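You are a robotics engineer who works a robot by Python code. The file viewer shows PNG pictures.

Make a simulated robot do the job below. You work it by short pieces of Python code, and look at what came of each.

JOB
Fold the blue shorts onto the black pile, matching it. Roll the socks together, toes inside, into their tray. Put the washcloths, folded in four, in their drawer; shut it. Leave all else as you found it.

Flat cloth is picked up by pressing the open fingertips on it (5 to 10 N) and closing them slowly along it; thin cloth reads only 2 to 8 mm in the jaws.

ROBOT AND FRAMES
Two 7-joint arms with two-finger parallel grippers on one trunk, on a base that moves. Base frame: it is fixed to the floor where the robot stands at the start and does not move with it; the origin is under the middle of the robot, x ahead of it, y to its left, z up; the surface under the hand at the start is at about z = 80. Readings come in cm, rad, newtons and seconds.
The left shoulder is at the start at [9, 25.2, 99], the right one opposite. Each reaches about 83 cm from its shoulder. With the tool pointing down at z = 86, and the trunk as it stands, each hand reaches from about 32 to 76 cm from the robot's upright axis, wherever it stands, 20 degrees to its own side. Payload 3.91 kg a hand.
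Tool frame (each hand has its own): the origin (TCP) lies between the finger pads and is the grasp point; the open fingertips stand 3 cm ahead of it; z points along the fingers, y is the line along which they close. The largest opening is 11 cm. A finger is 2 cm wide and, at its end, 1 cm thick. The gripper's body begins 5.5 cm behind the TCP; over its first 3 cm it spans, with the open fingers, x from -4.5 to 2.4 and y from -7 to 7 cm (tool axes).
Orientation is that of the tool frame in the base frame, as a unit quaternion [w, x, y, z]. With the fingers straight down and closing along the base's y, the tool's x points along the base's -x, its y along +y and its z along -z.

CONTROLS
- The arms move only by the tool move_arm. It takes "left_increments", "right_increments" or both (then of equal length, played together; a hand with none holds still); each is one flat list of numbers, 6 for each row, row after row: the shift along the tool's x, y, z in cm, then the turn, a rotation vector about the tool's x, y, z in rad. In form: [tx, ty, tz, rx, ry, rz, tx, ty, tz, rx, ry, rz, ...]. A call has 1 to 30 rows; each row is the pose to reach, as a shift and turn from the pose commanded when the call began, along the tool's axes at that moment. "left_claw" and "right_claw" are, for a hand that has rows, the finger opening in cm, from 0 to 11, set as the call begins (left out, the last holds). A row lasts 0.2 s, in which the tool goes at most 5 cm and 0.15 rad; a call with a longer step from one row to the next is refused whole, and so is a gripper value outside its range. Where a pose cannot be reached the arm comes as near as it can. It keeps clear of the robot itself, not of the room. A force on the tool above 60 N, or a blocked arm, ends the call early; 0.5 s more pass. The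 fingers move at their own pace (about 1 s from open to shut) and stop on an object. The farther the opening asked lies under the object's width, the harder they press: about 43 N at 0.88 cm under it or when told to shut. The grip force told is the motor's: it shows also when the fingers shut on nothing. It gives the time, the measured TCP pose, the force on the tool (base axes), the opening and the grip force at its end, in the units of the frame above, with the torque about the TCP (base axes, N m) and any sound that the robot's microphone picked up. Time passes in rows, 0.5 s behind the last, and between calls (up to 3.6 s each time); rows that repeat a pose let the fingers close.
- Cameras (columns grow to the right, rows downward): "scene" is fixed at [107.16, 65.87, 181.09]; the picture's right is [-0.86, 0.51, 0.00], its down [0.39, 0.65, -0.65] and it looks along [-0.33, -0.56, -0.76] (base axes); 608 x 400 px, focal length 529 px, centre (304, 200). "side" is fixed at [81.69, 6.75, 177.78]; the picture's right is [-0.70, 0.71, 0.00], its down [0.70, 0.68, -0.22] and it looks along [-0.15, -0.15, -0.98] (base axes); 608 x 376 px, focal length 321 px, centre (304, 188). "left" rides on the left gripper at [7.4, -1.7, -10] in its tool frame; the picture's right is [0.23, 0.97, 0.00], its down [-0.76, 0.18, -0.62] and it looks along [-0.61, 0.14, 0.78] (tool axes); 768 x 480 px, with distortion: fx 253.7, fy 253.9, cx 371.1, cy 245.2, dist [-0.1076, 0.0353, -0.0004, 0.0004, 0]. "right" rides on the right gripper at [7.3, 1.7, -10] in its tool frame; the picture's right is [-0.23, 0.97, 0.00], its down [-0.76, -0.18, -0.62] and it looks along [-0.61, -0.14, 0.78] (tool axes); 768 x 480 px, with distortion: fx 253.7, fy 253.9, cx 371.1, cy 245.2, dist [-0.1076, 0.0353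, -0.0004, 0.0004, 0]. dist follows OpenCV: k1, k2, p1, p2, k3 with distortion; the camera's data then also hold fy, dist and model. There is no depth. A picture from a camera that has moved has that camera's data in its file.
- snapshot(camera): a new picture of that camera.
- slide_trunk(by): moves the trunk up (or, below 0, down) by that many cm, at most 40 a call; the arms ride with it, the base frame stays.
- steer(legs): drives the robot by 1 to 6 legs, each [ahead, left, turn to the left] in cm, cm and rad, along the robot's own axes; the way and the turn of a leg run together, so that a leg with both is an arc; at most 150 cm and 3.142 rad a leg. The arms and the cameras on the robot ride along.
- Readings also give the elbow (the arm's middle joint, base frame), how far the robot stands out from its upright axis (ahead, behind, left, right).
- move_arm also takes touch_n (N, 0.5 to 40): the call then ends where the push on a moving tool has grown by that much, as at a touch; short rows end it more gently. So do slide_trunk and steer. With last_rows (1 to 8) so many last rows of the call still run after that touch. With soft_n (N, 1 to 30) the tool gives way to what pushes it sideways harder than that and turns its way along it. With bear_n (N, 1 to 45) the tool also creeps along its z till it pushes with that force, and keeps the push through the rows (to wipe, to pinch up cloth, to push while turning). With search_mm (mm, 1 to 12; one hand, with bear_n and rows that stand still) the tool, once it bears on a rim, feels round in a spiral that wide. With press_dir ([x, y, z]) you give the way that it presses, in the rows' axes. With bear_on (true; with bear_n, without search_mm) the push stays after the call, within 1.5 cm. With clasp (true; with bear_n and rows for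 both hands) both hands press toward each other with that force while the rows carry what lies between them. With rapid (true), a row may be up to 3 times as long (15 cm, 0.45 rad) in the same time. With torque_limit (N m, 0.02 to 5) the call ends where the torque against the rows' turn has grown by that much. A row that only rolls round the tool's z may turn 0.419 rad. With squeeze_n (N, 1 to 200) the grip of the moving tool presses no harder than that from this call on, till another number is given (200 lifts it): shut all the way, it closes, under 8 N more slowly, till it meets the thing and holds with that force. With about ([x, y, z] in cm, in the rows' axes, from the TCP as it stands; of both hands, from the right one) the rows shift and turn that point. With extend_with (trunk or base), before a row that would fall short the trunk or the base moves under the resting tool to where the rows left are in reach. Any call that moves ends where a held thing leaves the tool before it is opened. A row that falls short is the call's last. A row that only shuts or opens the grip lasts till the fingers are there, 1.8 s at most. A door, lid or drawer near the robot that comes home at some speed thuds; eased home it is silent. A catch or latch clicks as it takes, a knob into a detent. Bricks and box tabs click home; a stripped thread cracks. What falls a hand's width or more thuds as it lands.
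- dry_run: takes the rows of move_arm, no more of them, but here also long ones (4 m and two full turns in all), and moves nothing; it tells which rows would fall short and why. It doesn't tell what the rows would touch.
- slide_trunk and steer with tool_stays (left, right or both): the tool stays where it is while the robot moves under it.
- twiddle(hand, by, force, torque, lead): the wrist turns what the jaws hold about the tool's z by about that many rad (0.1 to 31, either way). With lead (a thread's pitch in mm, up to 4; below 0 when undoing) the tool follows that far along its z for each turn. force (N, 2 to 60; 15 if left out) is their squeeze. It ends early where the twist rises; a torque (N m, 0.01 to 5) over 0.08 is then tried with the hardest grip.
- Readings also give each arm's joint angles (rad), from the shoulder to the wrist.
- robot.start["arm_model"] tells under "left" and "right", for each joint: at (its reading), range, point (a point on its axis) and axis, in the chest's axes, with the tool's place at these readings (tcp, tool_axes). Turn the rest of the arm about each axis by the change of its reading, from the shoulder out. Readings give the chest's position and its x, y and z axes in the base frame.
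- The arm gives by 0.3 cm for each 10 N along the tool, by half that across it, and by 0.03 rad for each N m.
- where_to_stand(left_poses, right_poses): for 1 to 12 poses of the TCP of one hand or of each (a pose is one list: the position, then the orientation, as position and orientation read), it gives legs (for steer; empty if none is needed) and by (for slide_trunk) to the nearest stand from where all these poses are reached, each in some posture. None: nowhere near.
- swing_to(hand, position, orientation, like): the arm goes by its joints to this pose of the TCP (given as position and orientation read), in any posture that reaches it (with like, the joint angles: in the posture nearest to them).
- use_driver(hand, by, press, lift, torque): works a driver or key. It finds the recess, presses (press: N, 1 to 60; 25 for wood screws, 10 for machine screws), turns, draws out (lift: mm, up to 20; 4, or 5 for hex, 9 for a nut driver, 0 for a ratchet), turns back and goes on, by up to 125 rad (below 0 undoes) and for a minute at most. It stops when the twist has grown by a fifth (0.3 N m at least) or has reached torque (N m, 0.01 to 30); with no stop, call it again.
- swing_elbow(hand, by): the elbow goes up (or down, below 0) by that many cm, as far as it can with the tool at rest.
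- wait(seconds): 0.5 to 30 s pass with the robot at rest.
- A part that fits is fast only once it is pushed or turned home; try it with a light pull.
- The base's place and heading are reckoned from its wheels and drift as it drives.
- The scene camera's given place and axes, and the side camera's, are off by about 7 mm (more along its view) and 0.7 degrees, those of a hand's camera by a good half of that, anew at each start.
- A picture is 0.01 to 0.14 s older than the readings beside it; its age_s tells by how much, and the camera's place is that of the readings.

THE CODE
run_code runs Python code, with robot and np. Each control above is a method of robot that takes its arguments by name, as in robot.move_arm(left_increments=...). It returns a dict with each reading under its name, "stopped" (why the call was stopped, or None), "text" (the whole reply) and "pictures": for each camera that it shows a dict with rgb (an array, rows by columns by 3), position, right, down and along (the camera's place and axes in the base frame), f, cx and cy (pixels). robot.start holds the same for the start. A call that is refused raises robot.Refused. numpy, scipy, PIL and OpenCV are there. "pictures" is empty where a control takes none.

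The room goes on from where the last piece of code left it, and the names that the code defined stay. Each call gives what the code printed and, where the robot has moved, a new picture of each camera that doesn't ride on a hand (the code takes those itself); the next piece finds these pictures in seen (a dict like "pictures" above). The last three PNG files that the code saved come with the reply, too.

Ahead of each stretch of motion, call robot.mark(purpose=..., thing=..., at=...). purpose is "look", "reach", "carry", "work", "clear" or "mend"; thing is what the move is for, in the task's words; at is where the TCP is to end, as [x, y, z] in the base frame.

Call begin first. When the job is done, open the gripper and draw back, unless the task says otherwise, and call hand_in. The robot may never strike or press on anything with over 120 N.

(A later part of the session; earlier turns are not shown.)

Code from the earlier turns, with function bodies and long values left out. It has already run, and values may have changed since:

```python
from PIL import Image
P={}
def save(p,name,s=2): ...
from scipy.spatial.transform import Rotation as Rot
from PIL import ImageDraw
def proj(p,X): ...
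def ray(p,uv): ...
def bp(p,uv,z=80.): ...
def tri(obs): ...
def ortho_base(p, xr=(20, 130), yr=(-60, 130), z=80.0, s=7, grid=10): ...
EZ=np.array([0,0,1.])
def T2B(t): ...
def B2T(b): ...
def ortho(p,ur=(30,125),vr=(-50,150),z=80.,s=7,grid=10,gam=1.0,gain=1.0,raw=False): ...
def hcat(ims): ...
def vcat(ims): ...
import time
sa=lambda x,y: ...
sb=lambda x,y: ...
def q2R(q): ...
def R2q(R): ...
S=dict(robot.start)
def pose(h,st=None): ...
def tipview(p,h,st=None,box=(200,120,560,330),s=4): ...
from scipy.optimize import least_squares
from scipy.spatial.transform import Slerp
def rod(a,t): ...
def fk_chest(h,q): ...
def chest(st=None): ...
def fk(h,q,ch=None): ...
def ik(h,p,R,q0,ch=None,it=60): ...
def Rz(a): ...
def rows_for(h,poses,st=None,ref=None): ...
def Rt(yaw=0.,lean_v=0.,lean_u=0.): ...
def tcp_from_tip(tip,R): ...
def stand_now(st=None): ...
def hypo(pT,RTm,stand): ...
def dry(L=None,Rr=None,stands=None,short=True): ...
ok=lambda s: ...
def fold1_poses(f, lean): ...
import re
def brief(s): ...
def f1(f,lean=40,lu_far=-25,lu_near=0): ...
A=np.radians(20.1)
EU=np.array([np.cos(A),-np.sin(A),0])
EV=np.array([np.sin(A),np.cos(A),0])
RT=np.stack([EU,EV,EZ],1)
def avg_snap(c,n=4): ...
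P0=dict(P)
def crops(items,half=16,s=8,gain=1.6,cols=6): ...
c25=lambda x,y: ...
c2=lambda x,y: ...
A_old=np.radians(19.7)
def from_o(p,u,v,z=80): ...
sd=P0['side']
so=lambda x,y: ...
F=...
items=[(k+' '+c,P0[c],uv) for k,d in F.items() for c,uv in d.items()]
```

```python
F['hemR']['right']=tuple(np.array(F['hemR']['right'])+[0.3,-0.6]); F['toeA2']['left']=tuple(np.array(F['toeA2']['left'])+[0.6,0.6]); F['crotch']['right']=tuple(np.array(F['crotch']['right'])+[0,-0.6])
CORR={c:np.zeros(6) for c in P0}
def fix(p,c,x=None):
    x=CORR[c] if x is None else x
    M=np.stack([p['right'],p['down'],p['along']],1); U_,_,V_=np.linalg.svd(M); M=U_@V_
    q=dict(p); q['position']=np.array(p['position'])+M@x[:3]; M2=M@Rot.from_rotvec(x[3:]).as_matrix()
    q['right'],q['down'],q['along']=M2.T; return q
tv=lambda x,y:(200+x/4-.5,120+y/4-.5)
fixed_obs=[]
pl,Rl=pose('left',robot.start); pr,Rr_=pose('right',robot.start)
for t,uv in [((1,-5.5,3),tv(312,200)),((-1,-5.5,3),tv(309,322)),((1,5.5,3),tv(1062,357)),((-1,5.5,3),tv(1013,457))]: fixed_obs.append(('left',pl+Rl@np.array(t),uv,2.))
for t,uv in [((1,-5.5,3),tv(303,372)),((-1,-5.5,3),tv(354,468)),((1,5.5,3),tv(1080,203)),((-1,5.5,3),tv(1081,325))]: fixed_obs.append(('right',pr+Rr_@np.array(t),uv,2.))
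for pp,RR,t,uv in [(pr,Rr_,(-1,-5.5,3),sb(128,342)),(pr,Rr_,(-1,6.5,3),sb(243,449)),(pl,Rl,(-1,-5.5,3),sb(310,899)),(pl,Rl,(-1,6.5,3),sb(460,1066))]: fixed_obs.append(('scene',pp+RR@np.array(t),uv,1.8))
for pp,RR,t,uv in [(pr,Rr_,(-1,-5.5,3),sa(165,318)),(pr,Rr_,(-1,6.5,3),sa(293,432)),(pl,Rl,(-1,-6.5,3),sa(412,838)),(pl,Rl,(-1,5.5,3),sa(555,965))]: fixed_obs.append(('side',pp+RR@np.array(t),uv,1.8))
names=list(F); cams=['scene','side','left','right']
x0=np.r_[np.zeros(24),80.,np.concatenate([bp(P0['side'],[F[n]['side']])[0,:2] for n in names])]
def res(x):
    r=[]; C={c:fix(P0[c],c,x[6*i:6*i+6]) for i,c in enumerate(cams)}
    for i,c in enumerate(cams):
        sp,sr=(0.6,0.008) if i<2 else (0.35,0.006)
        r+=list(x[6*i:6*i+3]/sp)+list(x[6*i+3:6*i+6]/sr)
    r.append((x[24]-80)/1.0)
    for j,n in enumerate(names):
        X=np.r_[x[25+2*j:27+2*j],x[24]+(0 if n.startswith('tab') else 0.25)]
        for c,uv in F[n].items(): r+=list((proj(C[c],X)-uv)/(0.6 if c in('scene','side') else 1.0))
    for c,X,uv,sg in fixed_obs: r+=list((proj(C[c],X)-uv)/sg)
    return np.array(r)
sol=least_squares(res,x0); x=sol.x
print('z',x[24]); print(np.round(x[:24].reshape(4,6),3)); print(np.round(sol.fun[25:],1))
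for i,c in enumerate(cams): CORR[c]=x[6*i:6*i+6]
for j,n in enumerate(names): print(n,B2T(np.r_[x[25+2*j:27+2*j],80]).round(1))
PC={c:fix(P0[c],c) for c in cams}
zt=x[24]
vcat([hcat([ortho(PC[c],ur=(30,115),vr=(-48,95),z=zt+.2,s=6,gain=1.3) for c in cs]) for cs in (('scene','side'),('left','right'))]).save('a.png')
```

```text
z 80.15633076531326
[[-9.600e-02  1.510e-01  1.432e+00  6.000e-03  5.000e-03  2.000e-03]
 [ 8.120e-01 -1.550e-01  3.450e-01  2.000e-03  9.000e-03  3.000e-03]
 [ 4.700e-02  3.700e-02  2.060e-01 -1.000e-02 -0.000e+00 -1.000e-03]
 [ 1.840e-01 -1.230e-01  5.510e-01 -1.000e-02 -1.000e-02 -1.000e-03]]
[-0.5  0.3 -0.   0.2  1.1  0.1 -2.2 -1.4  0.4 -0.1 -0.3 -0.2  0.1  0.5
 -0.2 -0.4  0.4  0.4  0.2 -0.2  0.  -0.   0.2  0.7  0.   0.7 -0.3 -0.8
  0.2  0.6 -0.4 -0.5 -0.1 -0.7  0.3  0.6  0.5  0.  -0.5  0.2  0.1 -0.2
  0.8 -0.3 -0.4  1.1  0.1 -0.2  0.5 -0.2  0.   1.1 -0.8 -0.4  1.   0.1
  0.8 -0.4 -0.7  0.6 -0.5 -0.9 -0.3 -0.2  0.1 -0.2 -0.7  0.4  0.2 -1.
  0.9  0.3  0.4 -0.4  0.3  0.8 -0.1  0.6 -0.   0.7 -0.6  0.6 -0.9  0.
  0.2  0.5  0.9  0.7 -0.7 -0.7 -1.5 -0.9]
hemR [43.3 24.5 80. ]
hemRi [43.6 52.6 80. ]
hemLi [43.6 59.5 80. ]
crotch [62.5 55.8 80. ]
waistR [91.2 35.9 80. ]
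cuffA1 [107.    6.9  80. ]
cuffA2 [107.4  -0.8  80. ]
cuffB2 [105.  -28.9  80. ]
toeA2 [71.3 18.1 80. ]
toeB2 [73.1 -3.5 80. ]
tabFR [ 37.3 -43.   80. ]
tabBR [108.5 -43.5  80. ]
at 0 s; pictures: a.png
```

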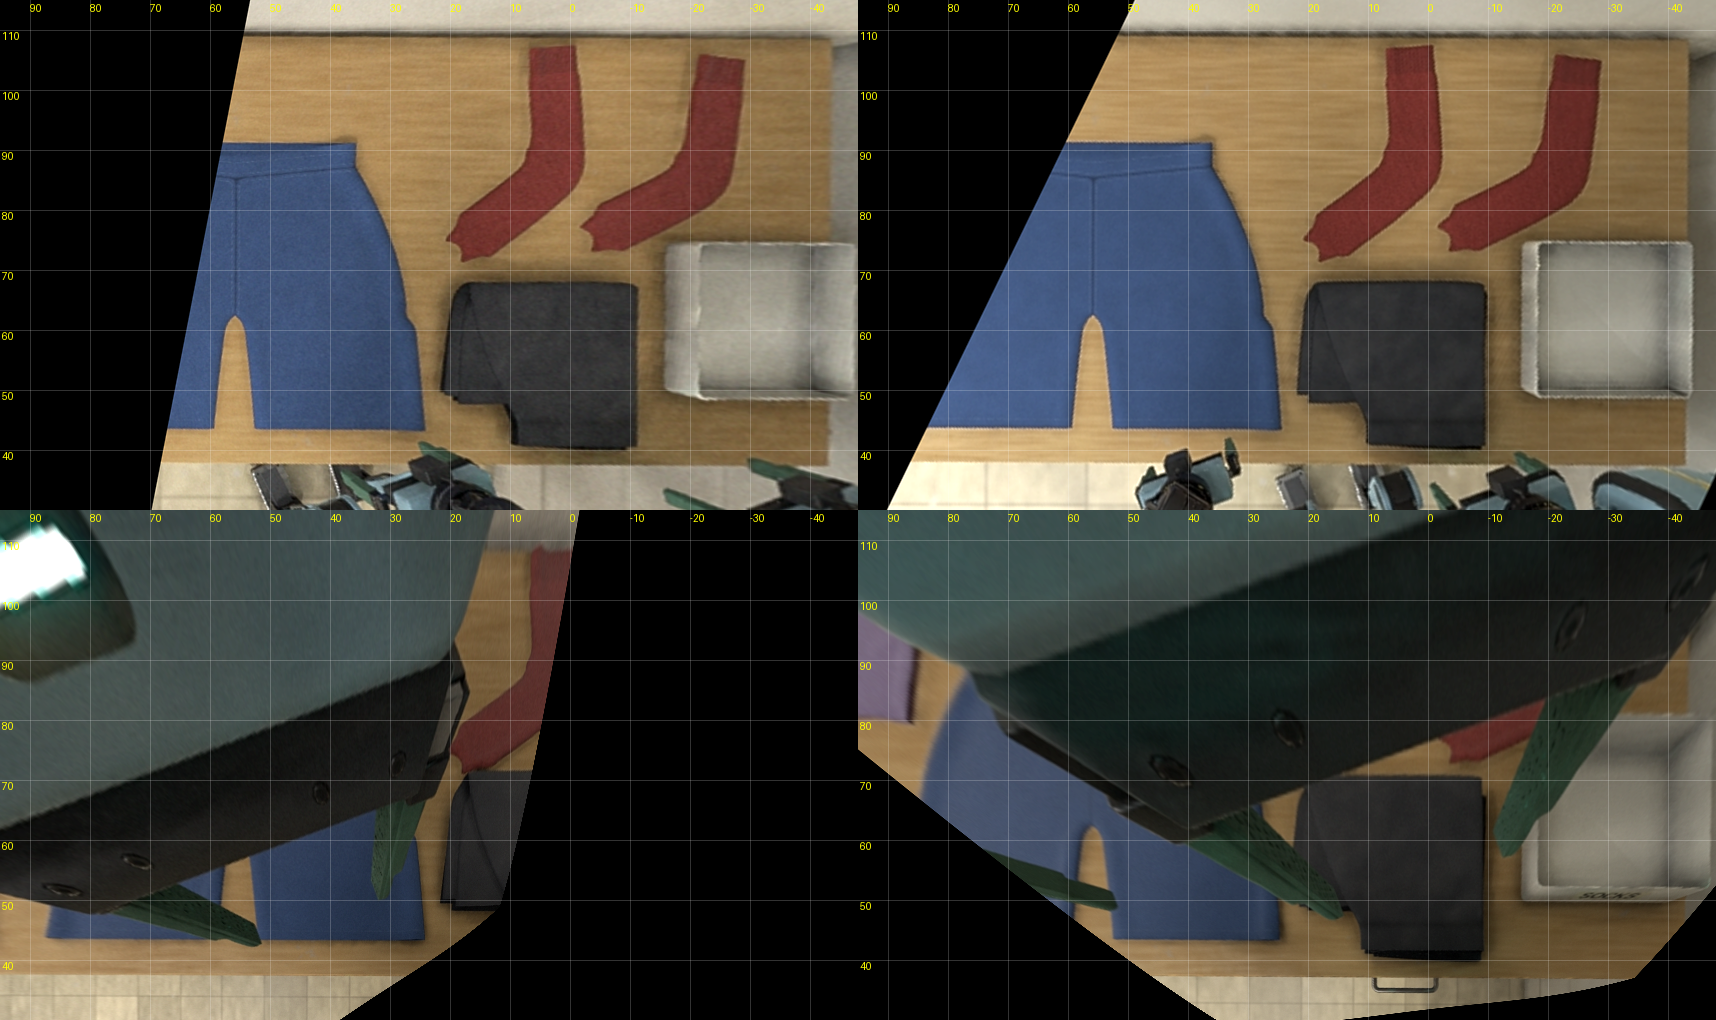

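```python
ZT=80.15
def fold1_keys(D,lun0=8,luf0=-20,luf=-28,ln=38,lf=25):
    # tip positions, with the base's sidestep D taken out after the third key
    un,uf=45.7,89.2
    n0,n1,f0,f1_=30.3,81.3,41.6,70.2
    a=(n1-n0-D)*0.42; b=(f1_-f0-D)*0.5
    K=[((un,n0-2,ZT+6),Rt(0,0,lun0),(uf,f0-2,ZT+6),Rt(0,0,luf0)),
       ((un,n0-2,ZT),Rt(0,0,lun0),(uf,f0-2,ZT),Rt(0,0,luf0)),
       ((un,n0+a,ZT+18),Rt(0,ln*.6,lun0),(uf,f0+b,ZT+8),Rt(0,lf*.2,luf)),
       ((un,n1-D,ZT+1),Rt(0,ln,0),(uf,f1_-D,ZT+1),Rt(0,lf,luf)),
       ((un,n1-D+4,ZT+7),Rt(0,ln,0),(uf,f1_-D+2,ZT+7),Rt(0,lf*.5,luf))]
    return [(tcp_from_tip(k[0],k[1]),k[1]) for k in K],[(tcp_from_tip(k[2],k[3]),k[3]) for k in K]
t0=time.time()
for D in (22,26):
  for d in (25,35,45):
    for u0 in (12,15,18):
        L,Rr=fold1_keys(D)
        v=[v0 for v0 in range(6,40,2) if ok(dry(L=L,Rr=Rr,stands=(u0,v0,d)))]
        print('D',D,'delta',d,'u0',u0,v)
print(time.time()-t0)
```

```text
D 22 delta 25 u0 12 []
D 22 delta 25 u0 15 []
D 22 delta 25 u0 18 []
D 22 delta 35 u0 12 []
D 22 delta 35 u0 15 []
D 22 delta 35 u0 18 []
D 22 delta 45 u0 12 []
D 22 delta 45 u0 15 []
D 22 delta 45 u0 18 []
D 26 delta 25 u0 12 []
D 26 delta 25 u0 15 []
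D 26 delta 25 u0 18 []
D 26 delta 35 u0 12 []
D 26 delta 35 u0 15 []
D 26 delta 35 u0 18 []
D 26 delta 45 u0 12 []
D 26 delta 45 u0 15 [14]
D 26 delta 45 u0 18 [12]
110.77920746803284
at 0 s; pictures: scene, side
```

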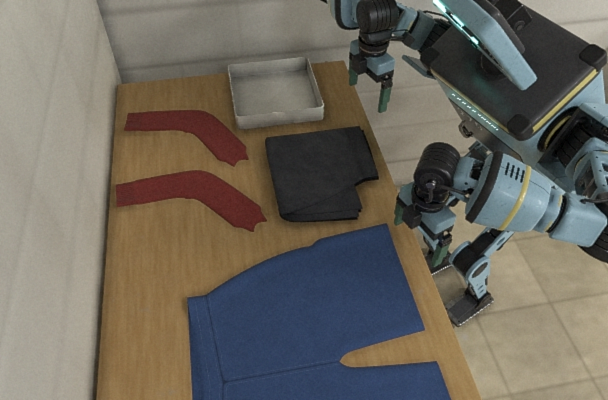

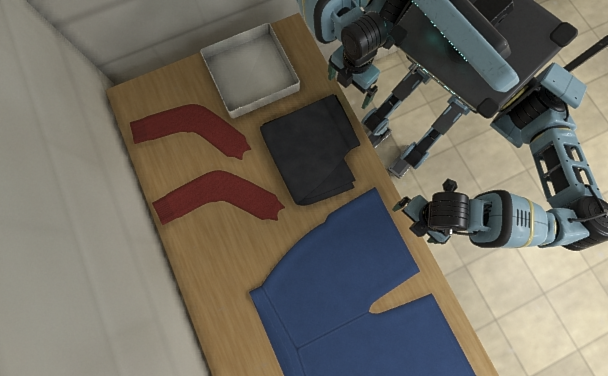

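```python
L,Rr=fold1_keys(26)
for d,u0 in ((40,16),(50,16)):
  for v0 in (6,10,14,18,22):
    print(d,u0,v0,brief(dry(L=L,Rr=Rr,stands=(u0,v0,d))))
```

```text
40 16 6 right row 3, 4, 5 (row 3: the arm is stretched; short by 6.1 cm and 0.122 rad
40 16 10 right row 4, 5 (row 4: the arm is stretched; short by 6.0 cm and 0.279 rad
40 16 14 right row 4, 5 (row 4: the arm is stretched; short by 1.6 cm and 0.07 rad
40 16 18 left  row 1 (row 1: the arm would meet the robot's body; short by 1.8 cm and 0.035 rad
40 16 22 left  row 1, 2 (row 1: the arm would meet the robot's body; short by 7.6 cm and 0.122 rad
50 16 6 right row 4, 5 (row 4: the arm is stretched; short by 4.0 cm and 0.192 rad
50 16 10 ok
50 16 14 left  row 1, 2 (row 1: the arm would meet the robot's body; short by 2.2 cm and 0.052 rad
50 16 18 left  row 1, 2, 3 (row 1: the arm would meet the robot's body; short by 6.9 cm and 0.14 rad
50 16 22 left  row 1, 2, 3 (row 1: the arm would meet the robot's body; short by 13.4 cm and 0.227 rad
at 0 s; pictures: scene, side
```

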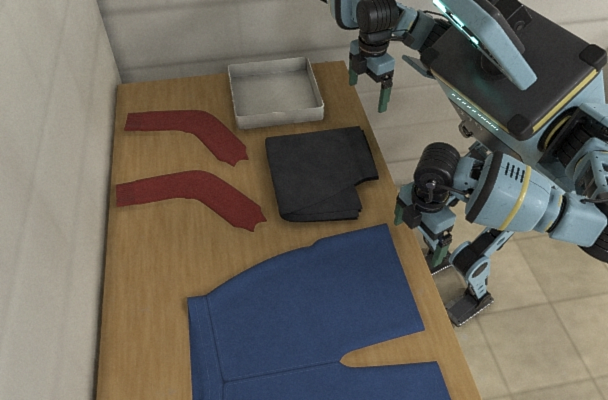

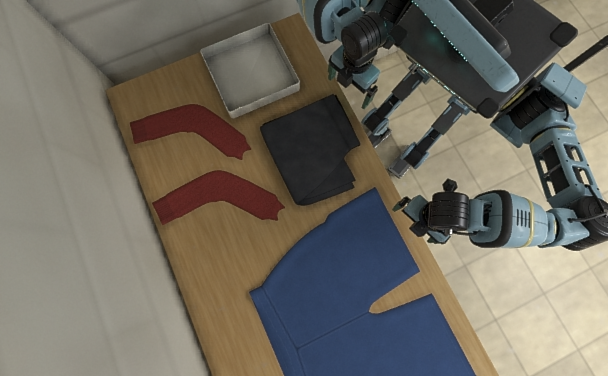

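```python
from scipy.interpolate import PchipInterpolator
CMD={'left':None,'right':None}
def upd(r,show=True):
    for k,v in r.items():
        if k!='pictures': S[k]=v
    if show: status(r)
    return r
def poseT(h):
    p,R=pose(h); return B2T(p),RT.T@R
def tipT(h):
    p,R=poseT(h); return p+3*R[:,2]
def status(r=None):
    print('t',S['time_s'],'stopped:',(r or {}).get('stopped'),'stand',np.round(stand_now(),1),'chest z',S['chest position'][2])
    for h in ('left','right'):
        p,R=poseT(h)
        print(' ',h,'tip',tipT(h).round(2),'zdir',R[:,2].round(2),'open',S[h+'_opening'],'grip',S[h+'_grasp_force'],'F',B2T(S[h+'_ft_force']).round(1),'q',np.round(S[h+'_joint angles'],2))
    if r:
        known=set(robot.start.keys())
        for k in r:
            if k not in known: print('  *',k,r[k])
def ref(h):
    p,R=pose(h); c=CMD[h]
    if c is not None and np.linalg.norm(c[0]-p)<0.35 and Rot.from_matrix(c[1].T@R).magnitude()<0.015: return c
    return p,R
def K(tip,R): return (tcp_from_tip(tip,R),R)
def plan(keys,step=3.5,astep=0.11,nmin=2,ease=True,smooth=True):
    """keys: {hand:[(tcpT,RT),...]} equal lengths -> {hand:[(p,R)...]} rows in table frame"""
    full={}
    for h,ks in keys.items():
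        p,R=ref(h); full[h]=[(B2T(p),RT.T@R)]+[(np.array(a,float),b) for a,b in ks]
    n=len(next(iter(full.values())))
    d=[max(max(np.linalg.norm(f[i+1][0]-f[i][0])/step,Rot.from_matrix(f[i][1].T@f[i+1][1]).magnitude()/astep,1e-3) for f in full.values()) for i in range(n-1)]
    t=np.r_[0,np.cumsum(d)]; ss=np.linspace(0,t[-1],600); dense={}
    for h,f in full.items():
        Pp=np.array([a for a,b in f])
        pos=PchipInterpolator(t,Pp)(ss) if (smooth and n>2) else np.stack([np.interp(ss,t,Pp[:,k]) for k in range(3)],1)
        dense[h]=(pos,Slerp(t,Rot.from_matrix([b for a,b in f]))(ss))
    ds=np.max([np.maximum(np.linalg.norm(np.diff(p,axis=0),axis=1)/step,(R[:-1].inv()*R[1:]).magnitude()/astep) for p,R in dense.values()],0)+1e-9
    c=np.r_[0,np.cumsum(ds)]
    N=max(nmin,int(np.ceil(c[-1]))+(2 if ease and c[-1]>2 else 0))
    w=np.ones(N)
    if ease and N>=5: w[0]=w[-1]=0.35; w[1]=w[-2]=0.75
    idx=np.clip(np.searchsorted(c,np.cumsum(w)/w.sum()*c[-1]-1e-9),0,599); idx[-1]=599
    return {h:[(p[i],R[i].as_matrix()) for i in idx] for h,(p,R) in dense.items()}
def run(rows,claws={},check=True,show=True,**kw):
    N=len(next(iter(rows.values())))
    for a in range(0,N,30):
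        args={}
        for h,ps in rows.items():
            args[h+'_increments']=rows_for(h,[(T2B(p),RT@R) for p,R in ps[a:a+30]],ref=ref(h))
        if check:
            t=robot.dry_run(**args)['text']
            if not ok(t): raise RuntimeError(t)
        for h,c in claws.items(): args[h+'_claw']=float(c)
        r=robot.move_arm(**args,**kw)
        for h,ps in rows.items():
            p,R=ps[a:a+30][-1]; CMD[h]=(T2B(p),RT@R)
        upd(r,show)
        if r['stopped']:
            for h in rows: CMD[h]=None
            break
    return r
def go(L=None,R=None,lc=None,rc=None,step=3.5,astep=0.11,nmin=2,hold=0,smooth=True,ease=True,**kw):
    keys={h:k for h,k in (('left',L),('right',R)) if k is not None}
    rows=plan(keys,step,astep,nmin,ease,smooth)
    for h in rows: rows[h]=rows[h]+[rows[h][-1]]*hold
    return run(rows,{h:c for h,c in (('left',lc),('right',rc)) if c is not None},**kw)
def leg_to(u,v,d,frm=None):
    u0,v0,d0=frm or stand_now(); th=np.radians(d-d0)
    w=Rz(-np.radians(d0))[:2,:2]@np.array([u-u0,v-v0])
    if abs(th)>1e-4:
        Vm=np.array([[np.sin(th),-(1-np.cos(th))],[1-np.cos(th),np.sin(th)]])/th; w=np.linalg.solve(Vm,w)
    return [float(w[0]),float(w[1]),float(th)]
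def steer(legs,**kw):
    r=robot.steer(legs=legs,**kw); CMD['left']=CMD['right']=None; return upd(r)
def mark(purpose,thing,atT): robot.mark(purpose=purpose,thing=thing,at=[float(x) for x in T2B(atT)])
def snap(c): return fix(robot.snapshot(camera=c)['pictures'][c],c)
t0=time.time()
mark('reach','blue shorts',(45.7,28.3,89))
print(leg_to(15,14,40))
r=steer([leg_to(15,14,40)])
print(time.time()-t0)
```

```text
[19.859767099104005, 4.334729403613758, 0.34732052114687156]
t 1.9 stopped: None stand [14.4 13.4 39.9] chest z 100.22
  left tip [41.48 64.29 91.87] zdir [-0.01 -0.   -1.  ] open 11.0 grip 0.1 F [-0.   0.1  0. ] q [ 2.62  0.72 -1.7   1.69  1.9  -1.69  0.96]
  right tip [54.86 28.57 99.76] zdir [-0.    0.01 -1.  ] open 11.0 grip 0.1 F [-0.1  0.5 -0.5] q [ 2.74  0.66 -1.47  1.97 -1.    1.78 -1.74]
1.4042224884033203
at 2 s; pictures: scene, side
```

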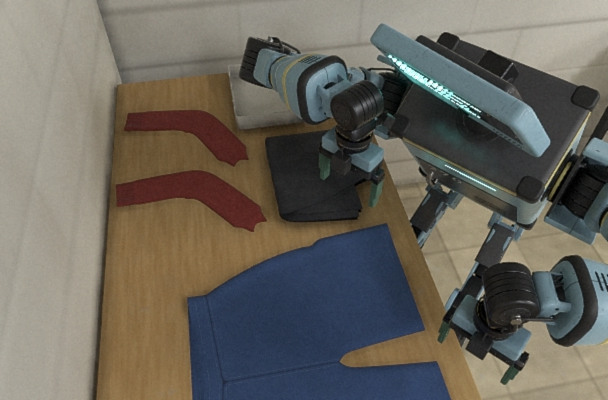

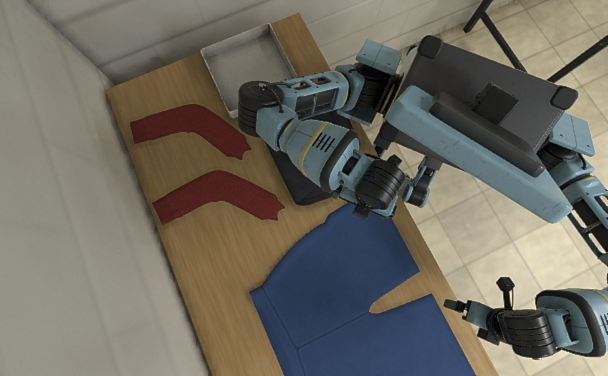

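```python
pl=snap('left'); pr=snap('right'); PL1=pl; PR1=pr
def view(p,s=1.5,gain=1.3):
    im=np.clip(p['rgb'][::-1,::-1]*gain,0,255).astype(np.uint8); I=Image.fromarray(im); return I.resize((int(I.width*s),int(I.height*s)),Image.BICUBIC)
hcat([view(pl,1.2),view(pr,1.2)]).save('a.png')
vcat([ortho(p,ur=(25,115),vr=(-30,145),z=ZT+.2,s=7,gain=1.3) for p in (pl,pr)]).save('b.png')
sd=fix(seen['side'],'side')
ortho(sd,ur=(-110,50),vr=(-110,90),z=0,s=5,gain=1.1).save('c.png')
```

```text
at 2 s; pictures: a.png, b.png, c.png
```

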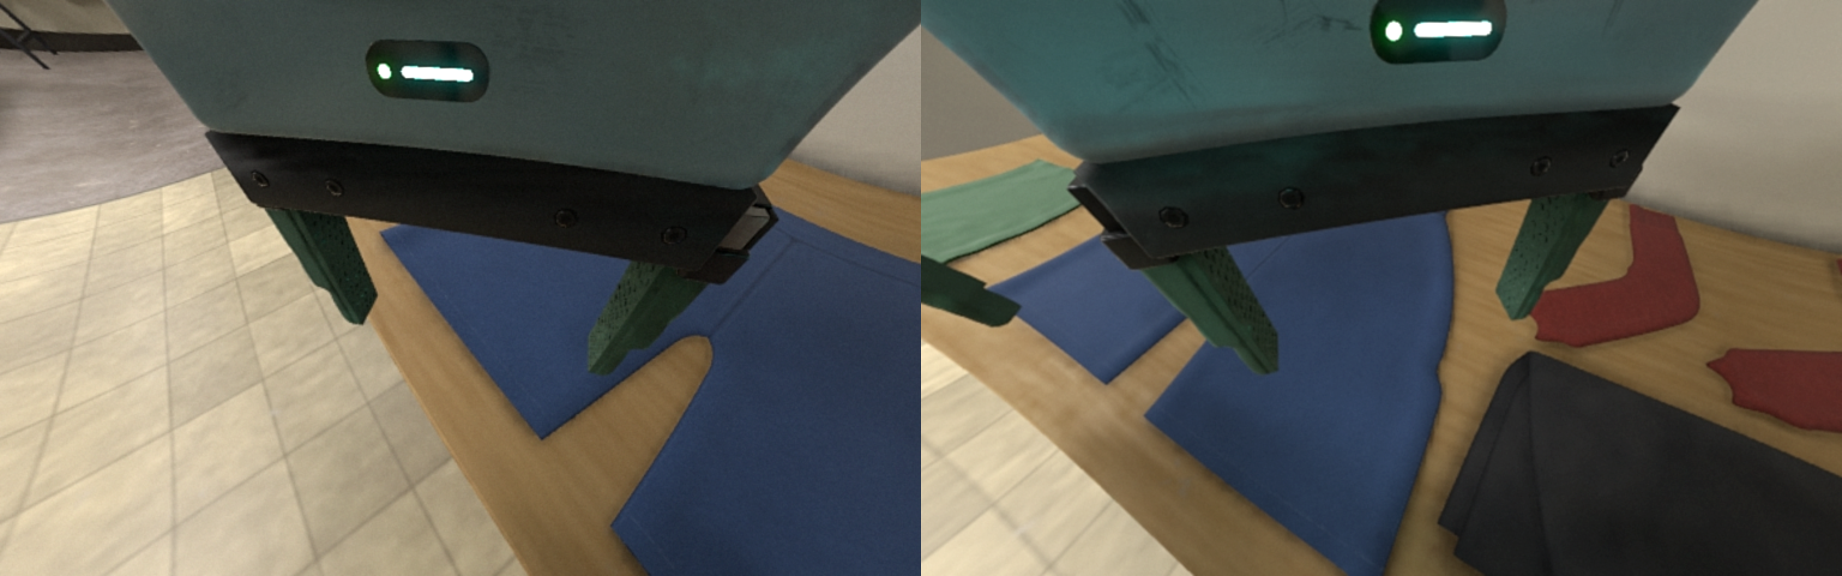

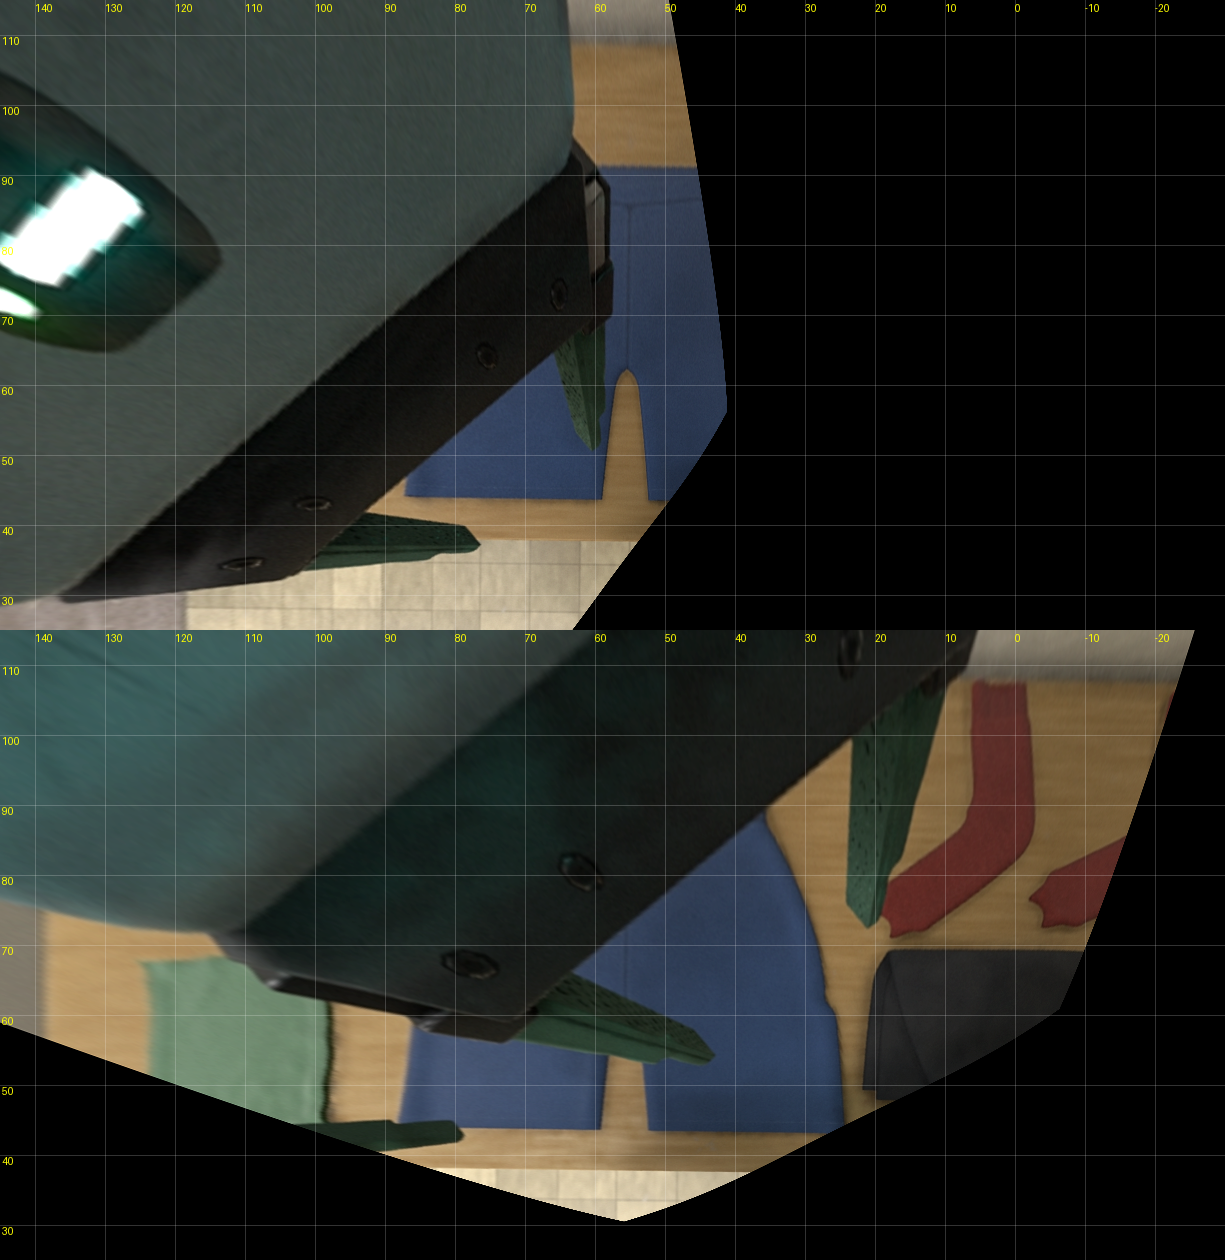

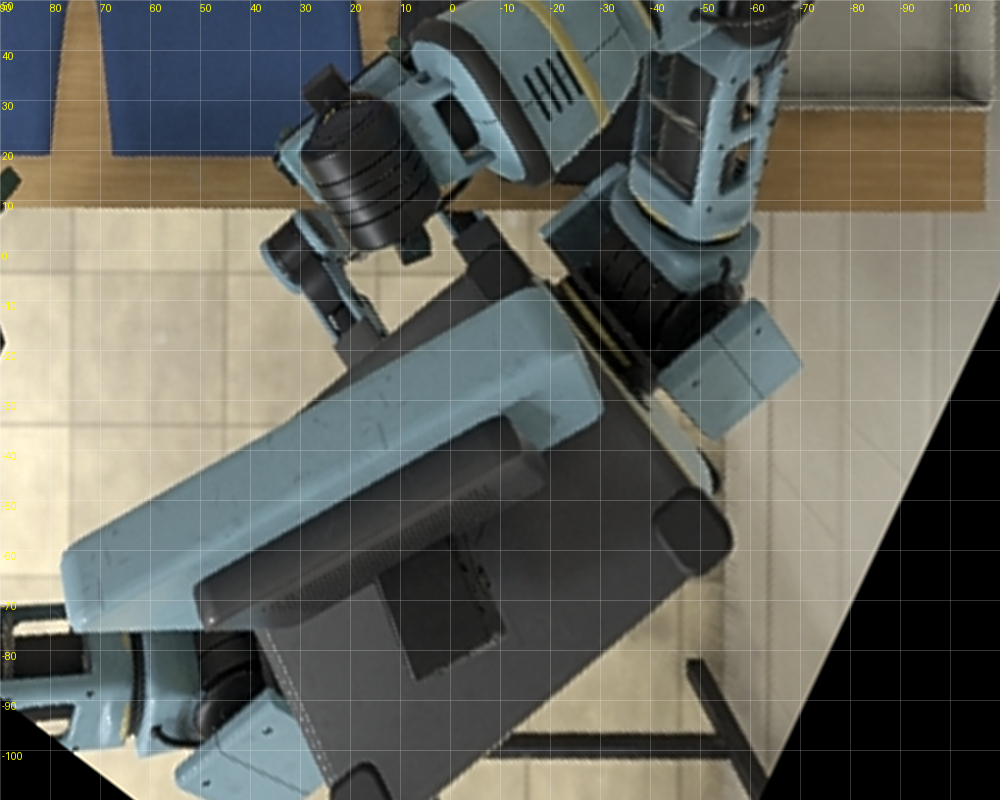

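```python
Rn=Rt(0,0,0); Rf=Rt(0,0,-15)
for lu in (0,5):
  for lf in (-10,-15,-20):
    print(lu,lf,brief(dry(L=[K((45.7,27.8,ZT+5),Rt(0,0,lu)),K((45.7,27.8,ZT-.5),Rt(0,0,lu)),K((47,39,ZT+17),Rt(0,20,lu))],Rr=[K((89.2,39.1,ZT+5),Rt(0,0,lf)),K((89.2,41.5,ZT-.5),Rt(0,0,lf)),K((89.2,44.5,ZT+7.5),Rt(0,0,lf-5))])))
```

```text
0 -10 right row 3 (row 3: the arm is stretched; short by 1.8 cm and 0.017 rad
0 -15 ok
0 -20 ok
5 -10 right row 3 (row 3: the arm is stretched; short by 1.8 cm and 0.017 rad
5 -15 ok
5 -20 ok
at 2 s; pictures: scene, side
```

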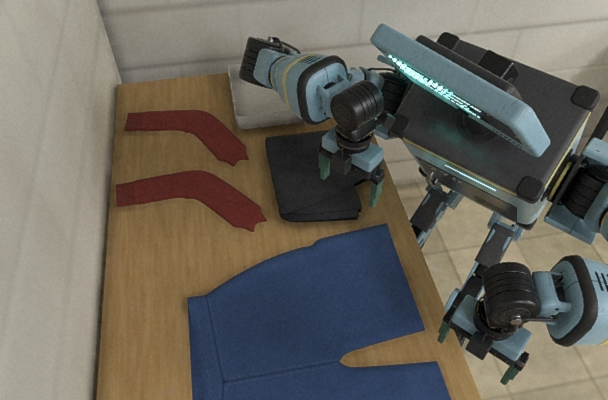

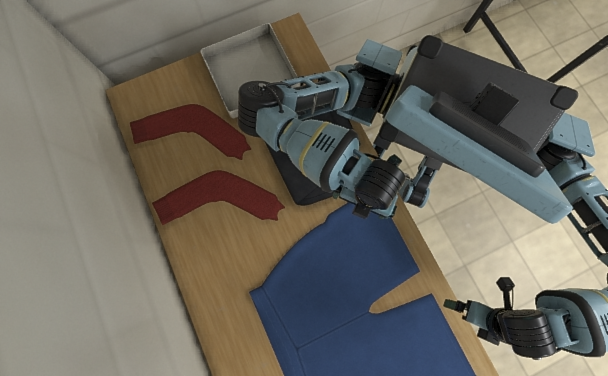

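```python
Rn=Rt(0,0,0); Rf=Rt(0,0,-16)
mark('reach','blue shorts',(45.7,27.8,ZT+7))
r=go(L=[K((45,46,ZT+10),Rt(20)),K((45.7,27.8,ZT+4),Rn)],R=[K((76,34,ZT+13),Rt(18,0,-8)),K((88.2,39.1,ZT+4),Rf)],lc=5,rc=5,step=4.2)
pl=snap('left'); pr=snap('right')
hcat([view(pl,1.2),view(pr,1.2)]).save('a.png')
hcat([ortho(pl,ur=(35,60),vr=(15,45),z=ZT+.2,s=25,grid=1,gain=1.6),ortho(pr,ur=(75,100),vr=(25,55),z=ZT+.2,s=25,grid=1,gain=1.6)]).save('b.png')
```

```text
t 4.7 stopped: None stand [14.4 13.4 39.9] chest z 100.22
  left tip [45.69 27.74 84.16] zdir [-0.  0. -1.] open 4.96 grip 0.1 F [-0.   0.1  0.2] q [ 2.53 -0.05 -1.6   1.88  1.87 -1.43  1.2 ]
  right tip [88.21 39.06 84.11] zdir [ 0.28 -0.   -0.96] open 5.02 grip 0.1 F [ 0.   0.  -0.3] q [ 2.39  0.42 -1.75  0.94 -1.64  1.49 -1.93]
  * left joints allow a turn about the tool's z of [4.189, -1.92]
  * right joints allow a turn about the tool's z of [4.887, -1.047]
at 5 s; pictures: scene, side, a.png, b.png
```

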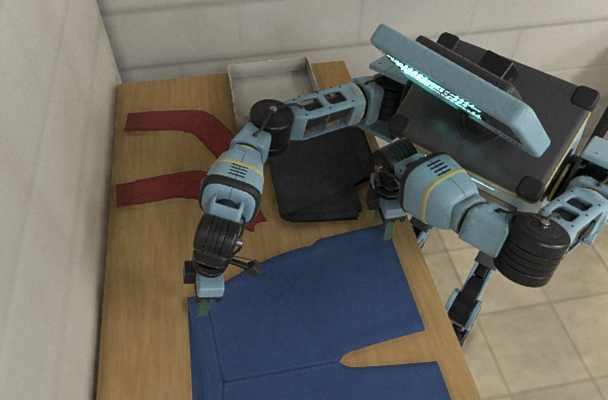

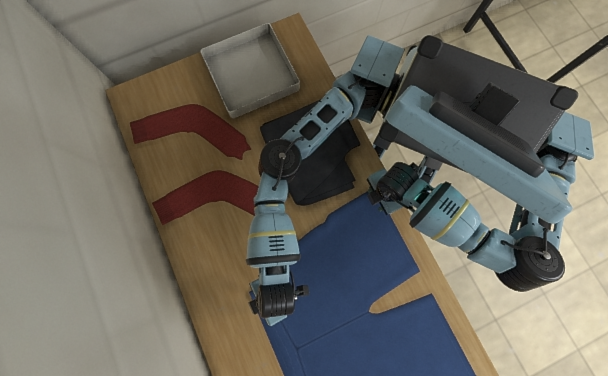

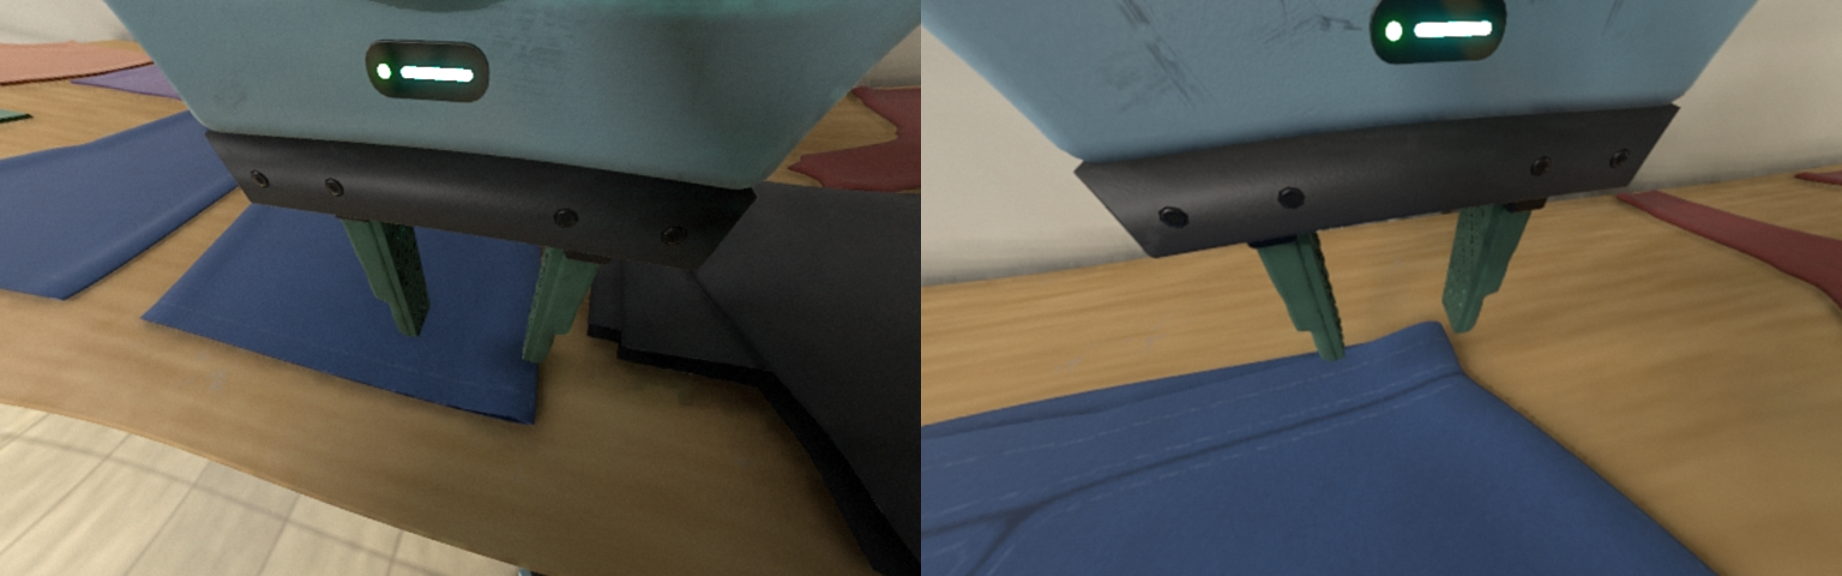

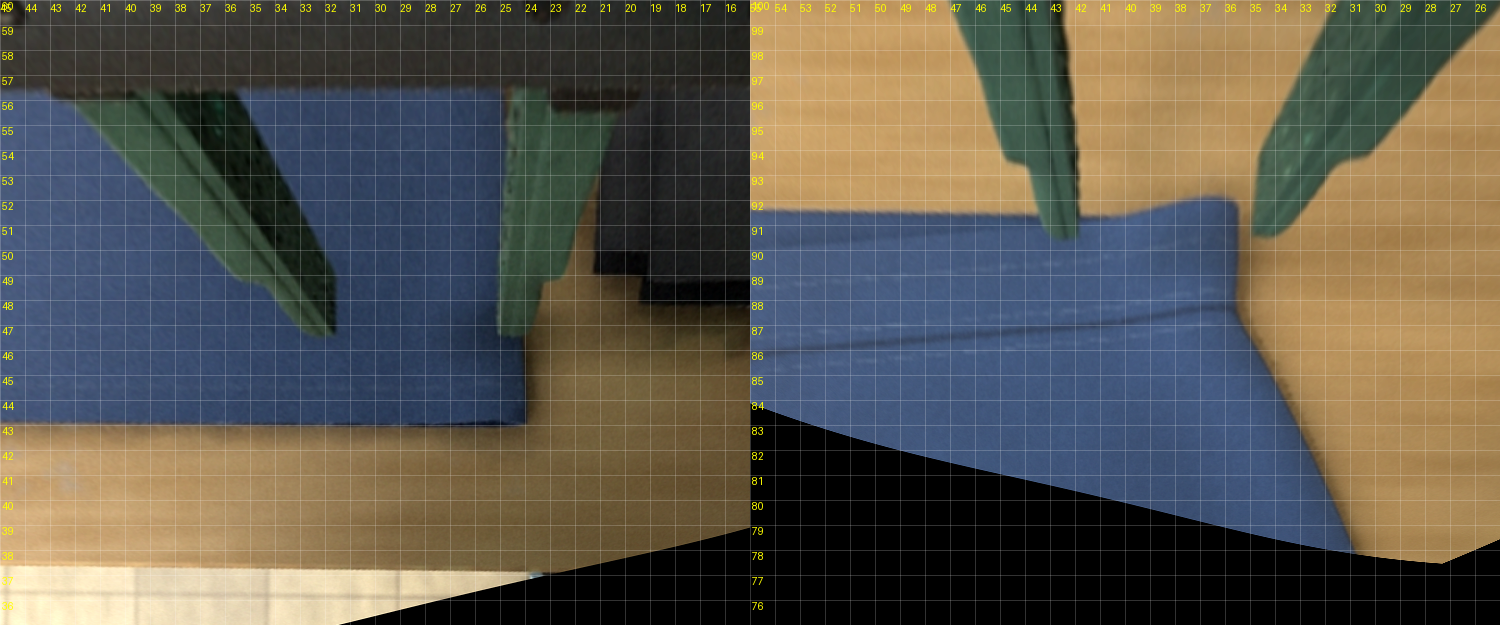

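```python
Rn=Rt(0,-3,0); Rf=Rt(0,-3,-16)
mark('reach','blue shorts',(45.0,26.25,ZT+3.3))
r=go(L=[K((45.0,26.3,ZT+2.4),Rn),K((45.0,26.25,ZT+1.0),Rn)],R=[K((88.7,37.8,ZT+2.6),Rf),K((89.0,37.75,ZT+1.2),Rf)],step=1.5,show=False)
r=robot.move_arm(left_increments=[0]*6*5,right_increments=[0]*6*5,bear_n=7); upd(r); CMD['left']=CMD['right']=None
print(r['text'])
pl=snap('left'); pr=snap('right')
def zoom(p,box=(230,110,530,300),s=3,gain=1.7):
    im=np.clip(p['rgb'][box[1]:box[3],box[0]:box[2]][::-1,::-1]*gain,0,255).astype(np.uint8); I=Image.fromarray(im); return I.resize((int(I.width*s),int(I.height*s)),Image.BICUBIC)
hcat([zoom(pl),zoom(pr)]).save('a.png')
```

```text
t 7.5 stopped: None stand [14.4 13.4 39.9] chest z 100.31
  left tip [44.92 26.26 80.04] zdir [ 0.    0.05 -1.  ] open 4.96 grip 0.1 F [0.9 0.8 2. ] q [ 2.51 -0.13 -1.69  1.9   1.8  -1.38  1.29]
  right tip [89.29 37.82 80.59] zdir [ 0.28  0.05 -0.96] open 5.02 grip 0.0 F [-1.6 -1.8  6.1] q [ 2.33  0.5  -1.74  1.02 -1.66  1.38 -1.9 ]
  * left_mean force [0.1, 0.1, 0.32]
  * right_mean force [-0.63, 0.09, 2.14]
  * left joints allow a turn about the tool's z of [4.189, -1.745]
  * right joints allow a turn about the tool's z of [4.887, -1.047]
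time_s: 7.5
left_position: [51.15, 9.09, 83.04]
left_orientation: [0.006, 0.175, 0.984, 0.024]
left_ft_force: [1.1, 0.4, 2.0]
left_mean force: [0.1, 0.1, 0.32]
left_wrist_torque: [0.01, -0.03, 0.03]
left_opening: 4.96
left_grasp_force: 0.1
left_joint angles: [2.512, -0.126, -1.689, 1.902, 1.799, -1.375, 1.286]
left_elbow: [49.91, 38.28, 108.68]
right_position: [96.01, 4.97, 83.47]
right_orientation: [0.143, 0.177, 0.974, 0.002]
right_ft_force: [-2.1, -1.1, 6.1]
right_mean force: [-0.63, 0.09, 2.14]
right_wrist_torque: [0.05, 0.03, 0.02]
right_opening: 5.02
right_grasp_force: 0.0
right_joint angles: [2.328, 0.503, -1.745, 1.021, -1.663, 1.382, -1.902]
right_elbow: [68.3, -15.3, 102.4]
left joints allow a turn about the tool's z of: [4.189, -1.745]
right joints allow a turn about the tool's z of: [4.887, -1.047]
trunk travel left (down, up): [-24.9, 26.5]
robot x, y, heading: [18.15, 7.65, 0.346]
stands out: [76.0, 32.0, 31.0, 46.0]
chest position: [25.02, 10.22, 100.31]
chest axes: [[0.7597, 0.2727, -0.5903], [-0.338, 0.9411, -0.0002], [0.5555, 0.1997, 0.8072]]
at 8 s; pictures: scene, side, a.png
```

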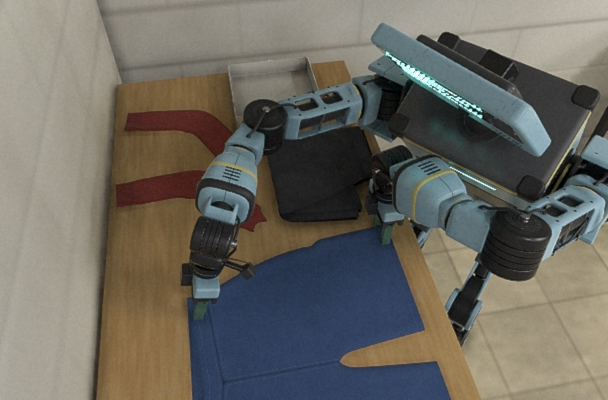

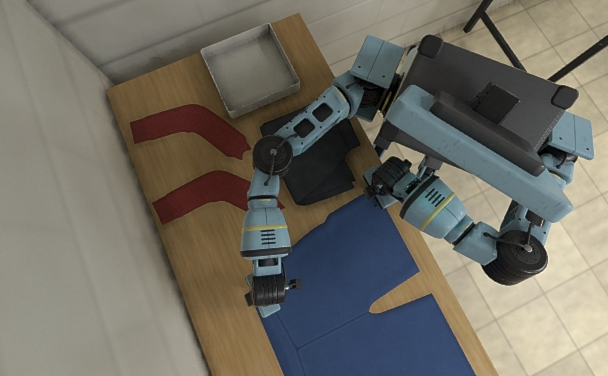

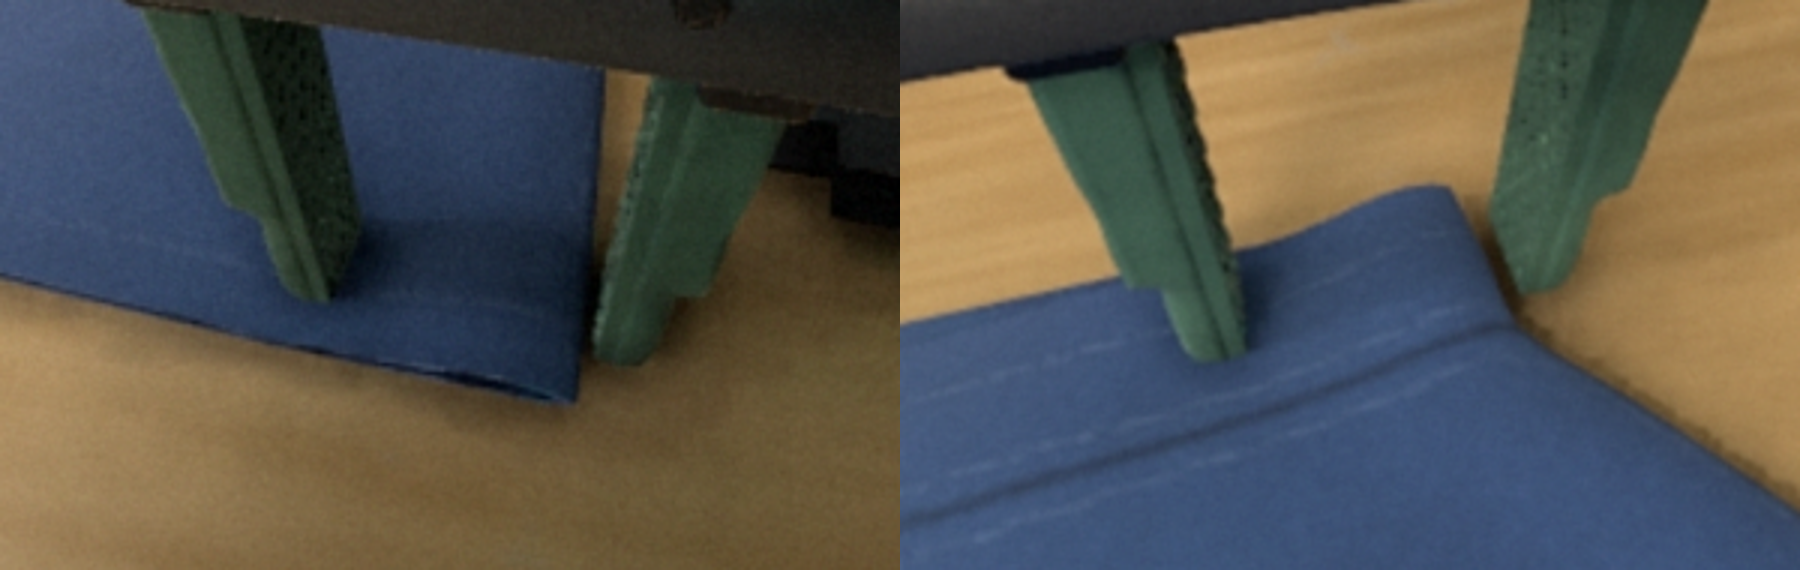

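```python
def pinch_rows(h,dirT,dist,extra=0.,prof=(0.4,0.75,1,1,1,1)):
    p,R=poseT(h); d=R.T@np.array(dirT,float); out=[]
    for f in prof: out+=list(d*dist*f+np.array([0,0,extra]))+[0,0,0]
    return [float(x) for x in out]
mark('work','blue shorts',(45.0,28.3,ZT+3))
r=robot.move_arm(left_increments=pinch_rows('left',(0,1,0),2.1,0.15),right_increments=pinch_rows('right',(0,1,0),2.1),left_claw=0,right_claw=0,bear_n=7,squeeze_n=40); upd(r)
pl=snap('left'); pr=snap('right')
hcat([zoom(pl),zoom(pr)]).save('a.png')
```

```text
t 8.9 stopped: None stand [14.4 13.4 39.9] chest z 100.31
  left tip [45.01 28.44 80.08] zdir [ 0.01  0.05 -1.  ] open 0.41 grip 10.3 F [1.1 0.5 6.9] q [ 2.51 -0.07 -1.7   1.93  1.79 -1.38  1.25]
  right tip [89.27 39.84 80.69] zdir [ 0.28  0.05 -0.96] open 0.8 grip 31.4 F [-1.6 -1.   6.7] q [ 2.32  0.43 -1.74  0.92 -1.66  1.38 -1.93]
  * left_mean force [0.88, -0.21, 7.56]
  * right_mean force [-1.8, -1.06, 7.18]
  * left joints allow a turn about the tool's z of [4.189, -1.745]
  * right joints allow a turn about the tool's z of [4.887, -1.047]
at 9 s; pictures: scene, side, a.png
```

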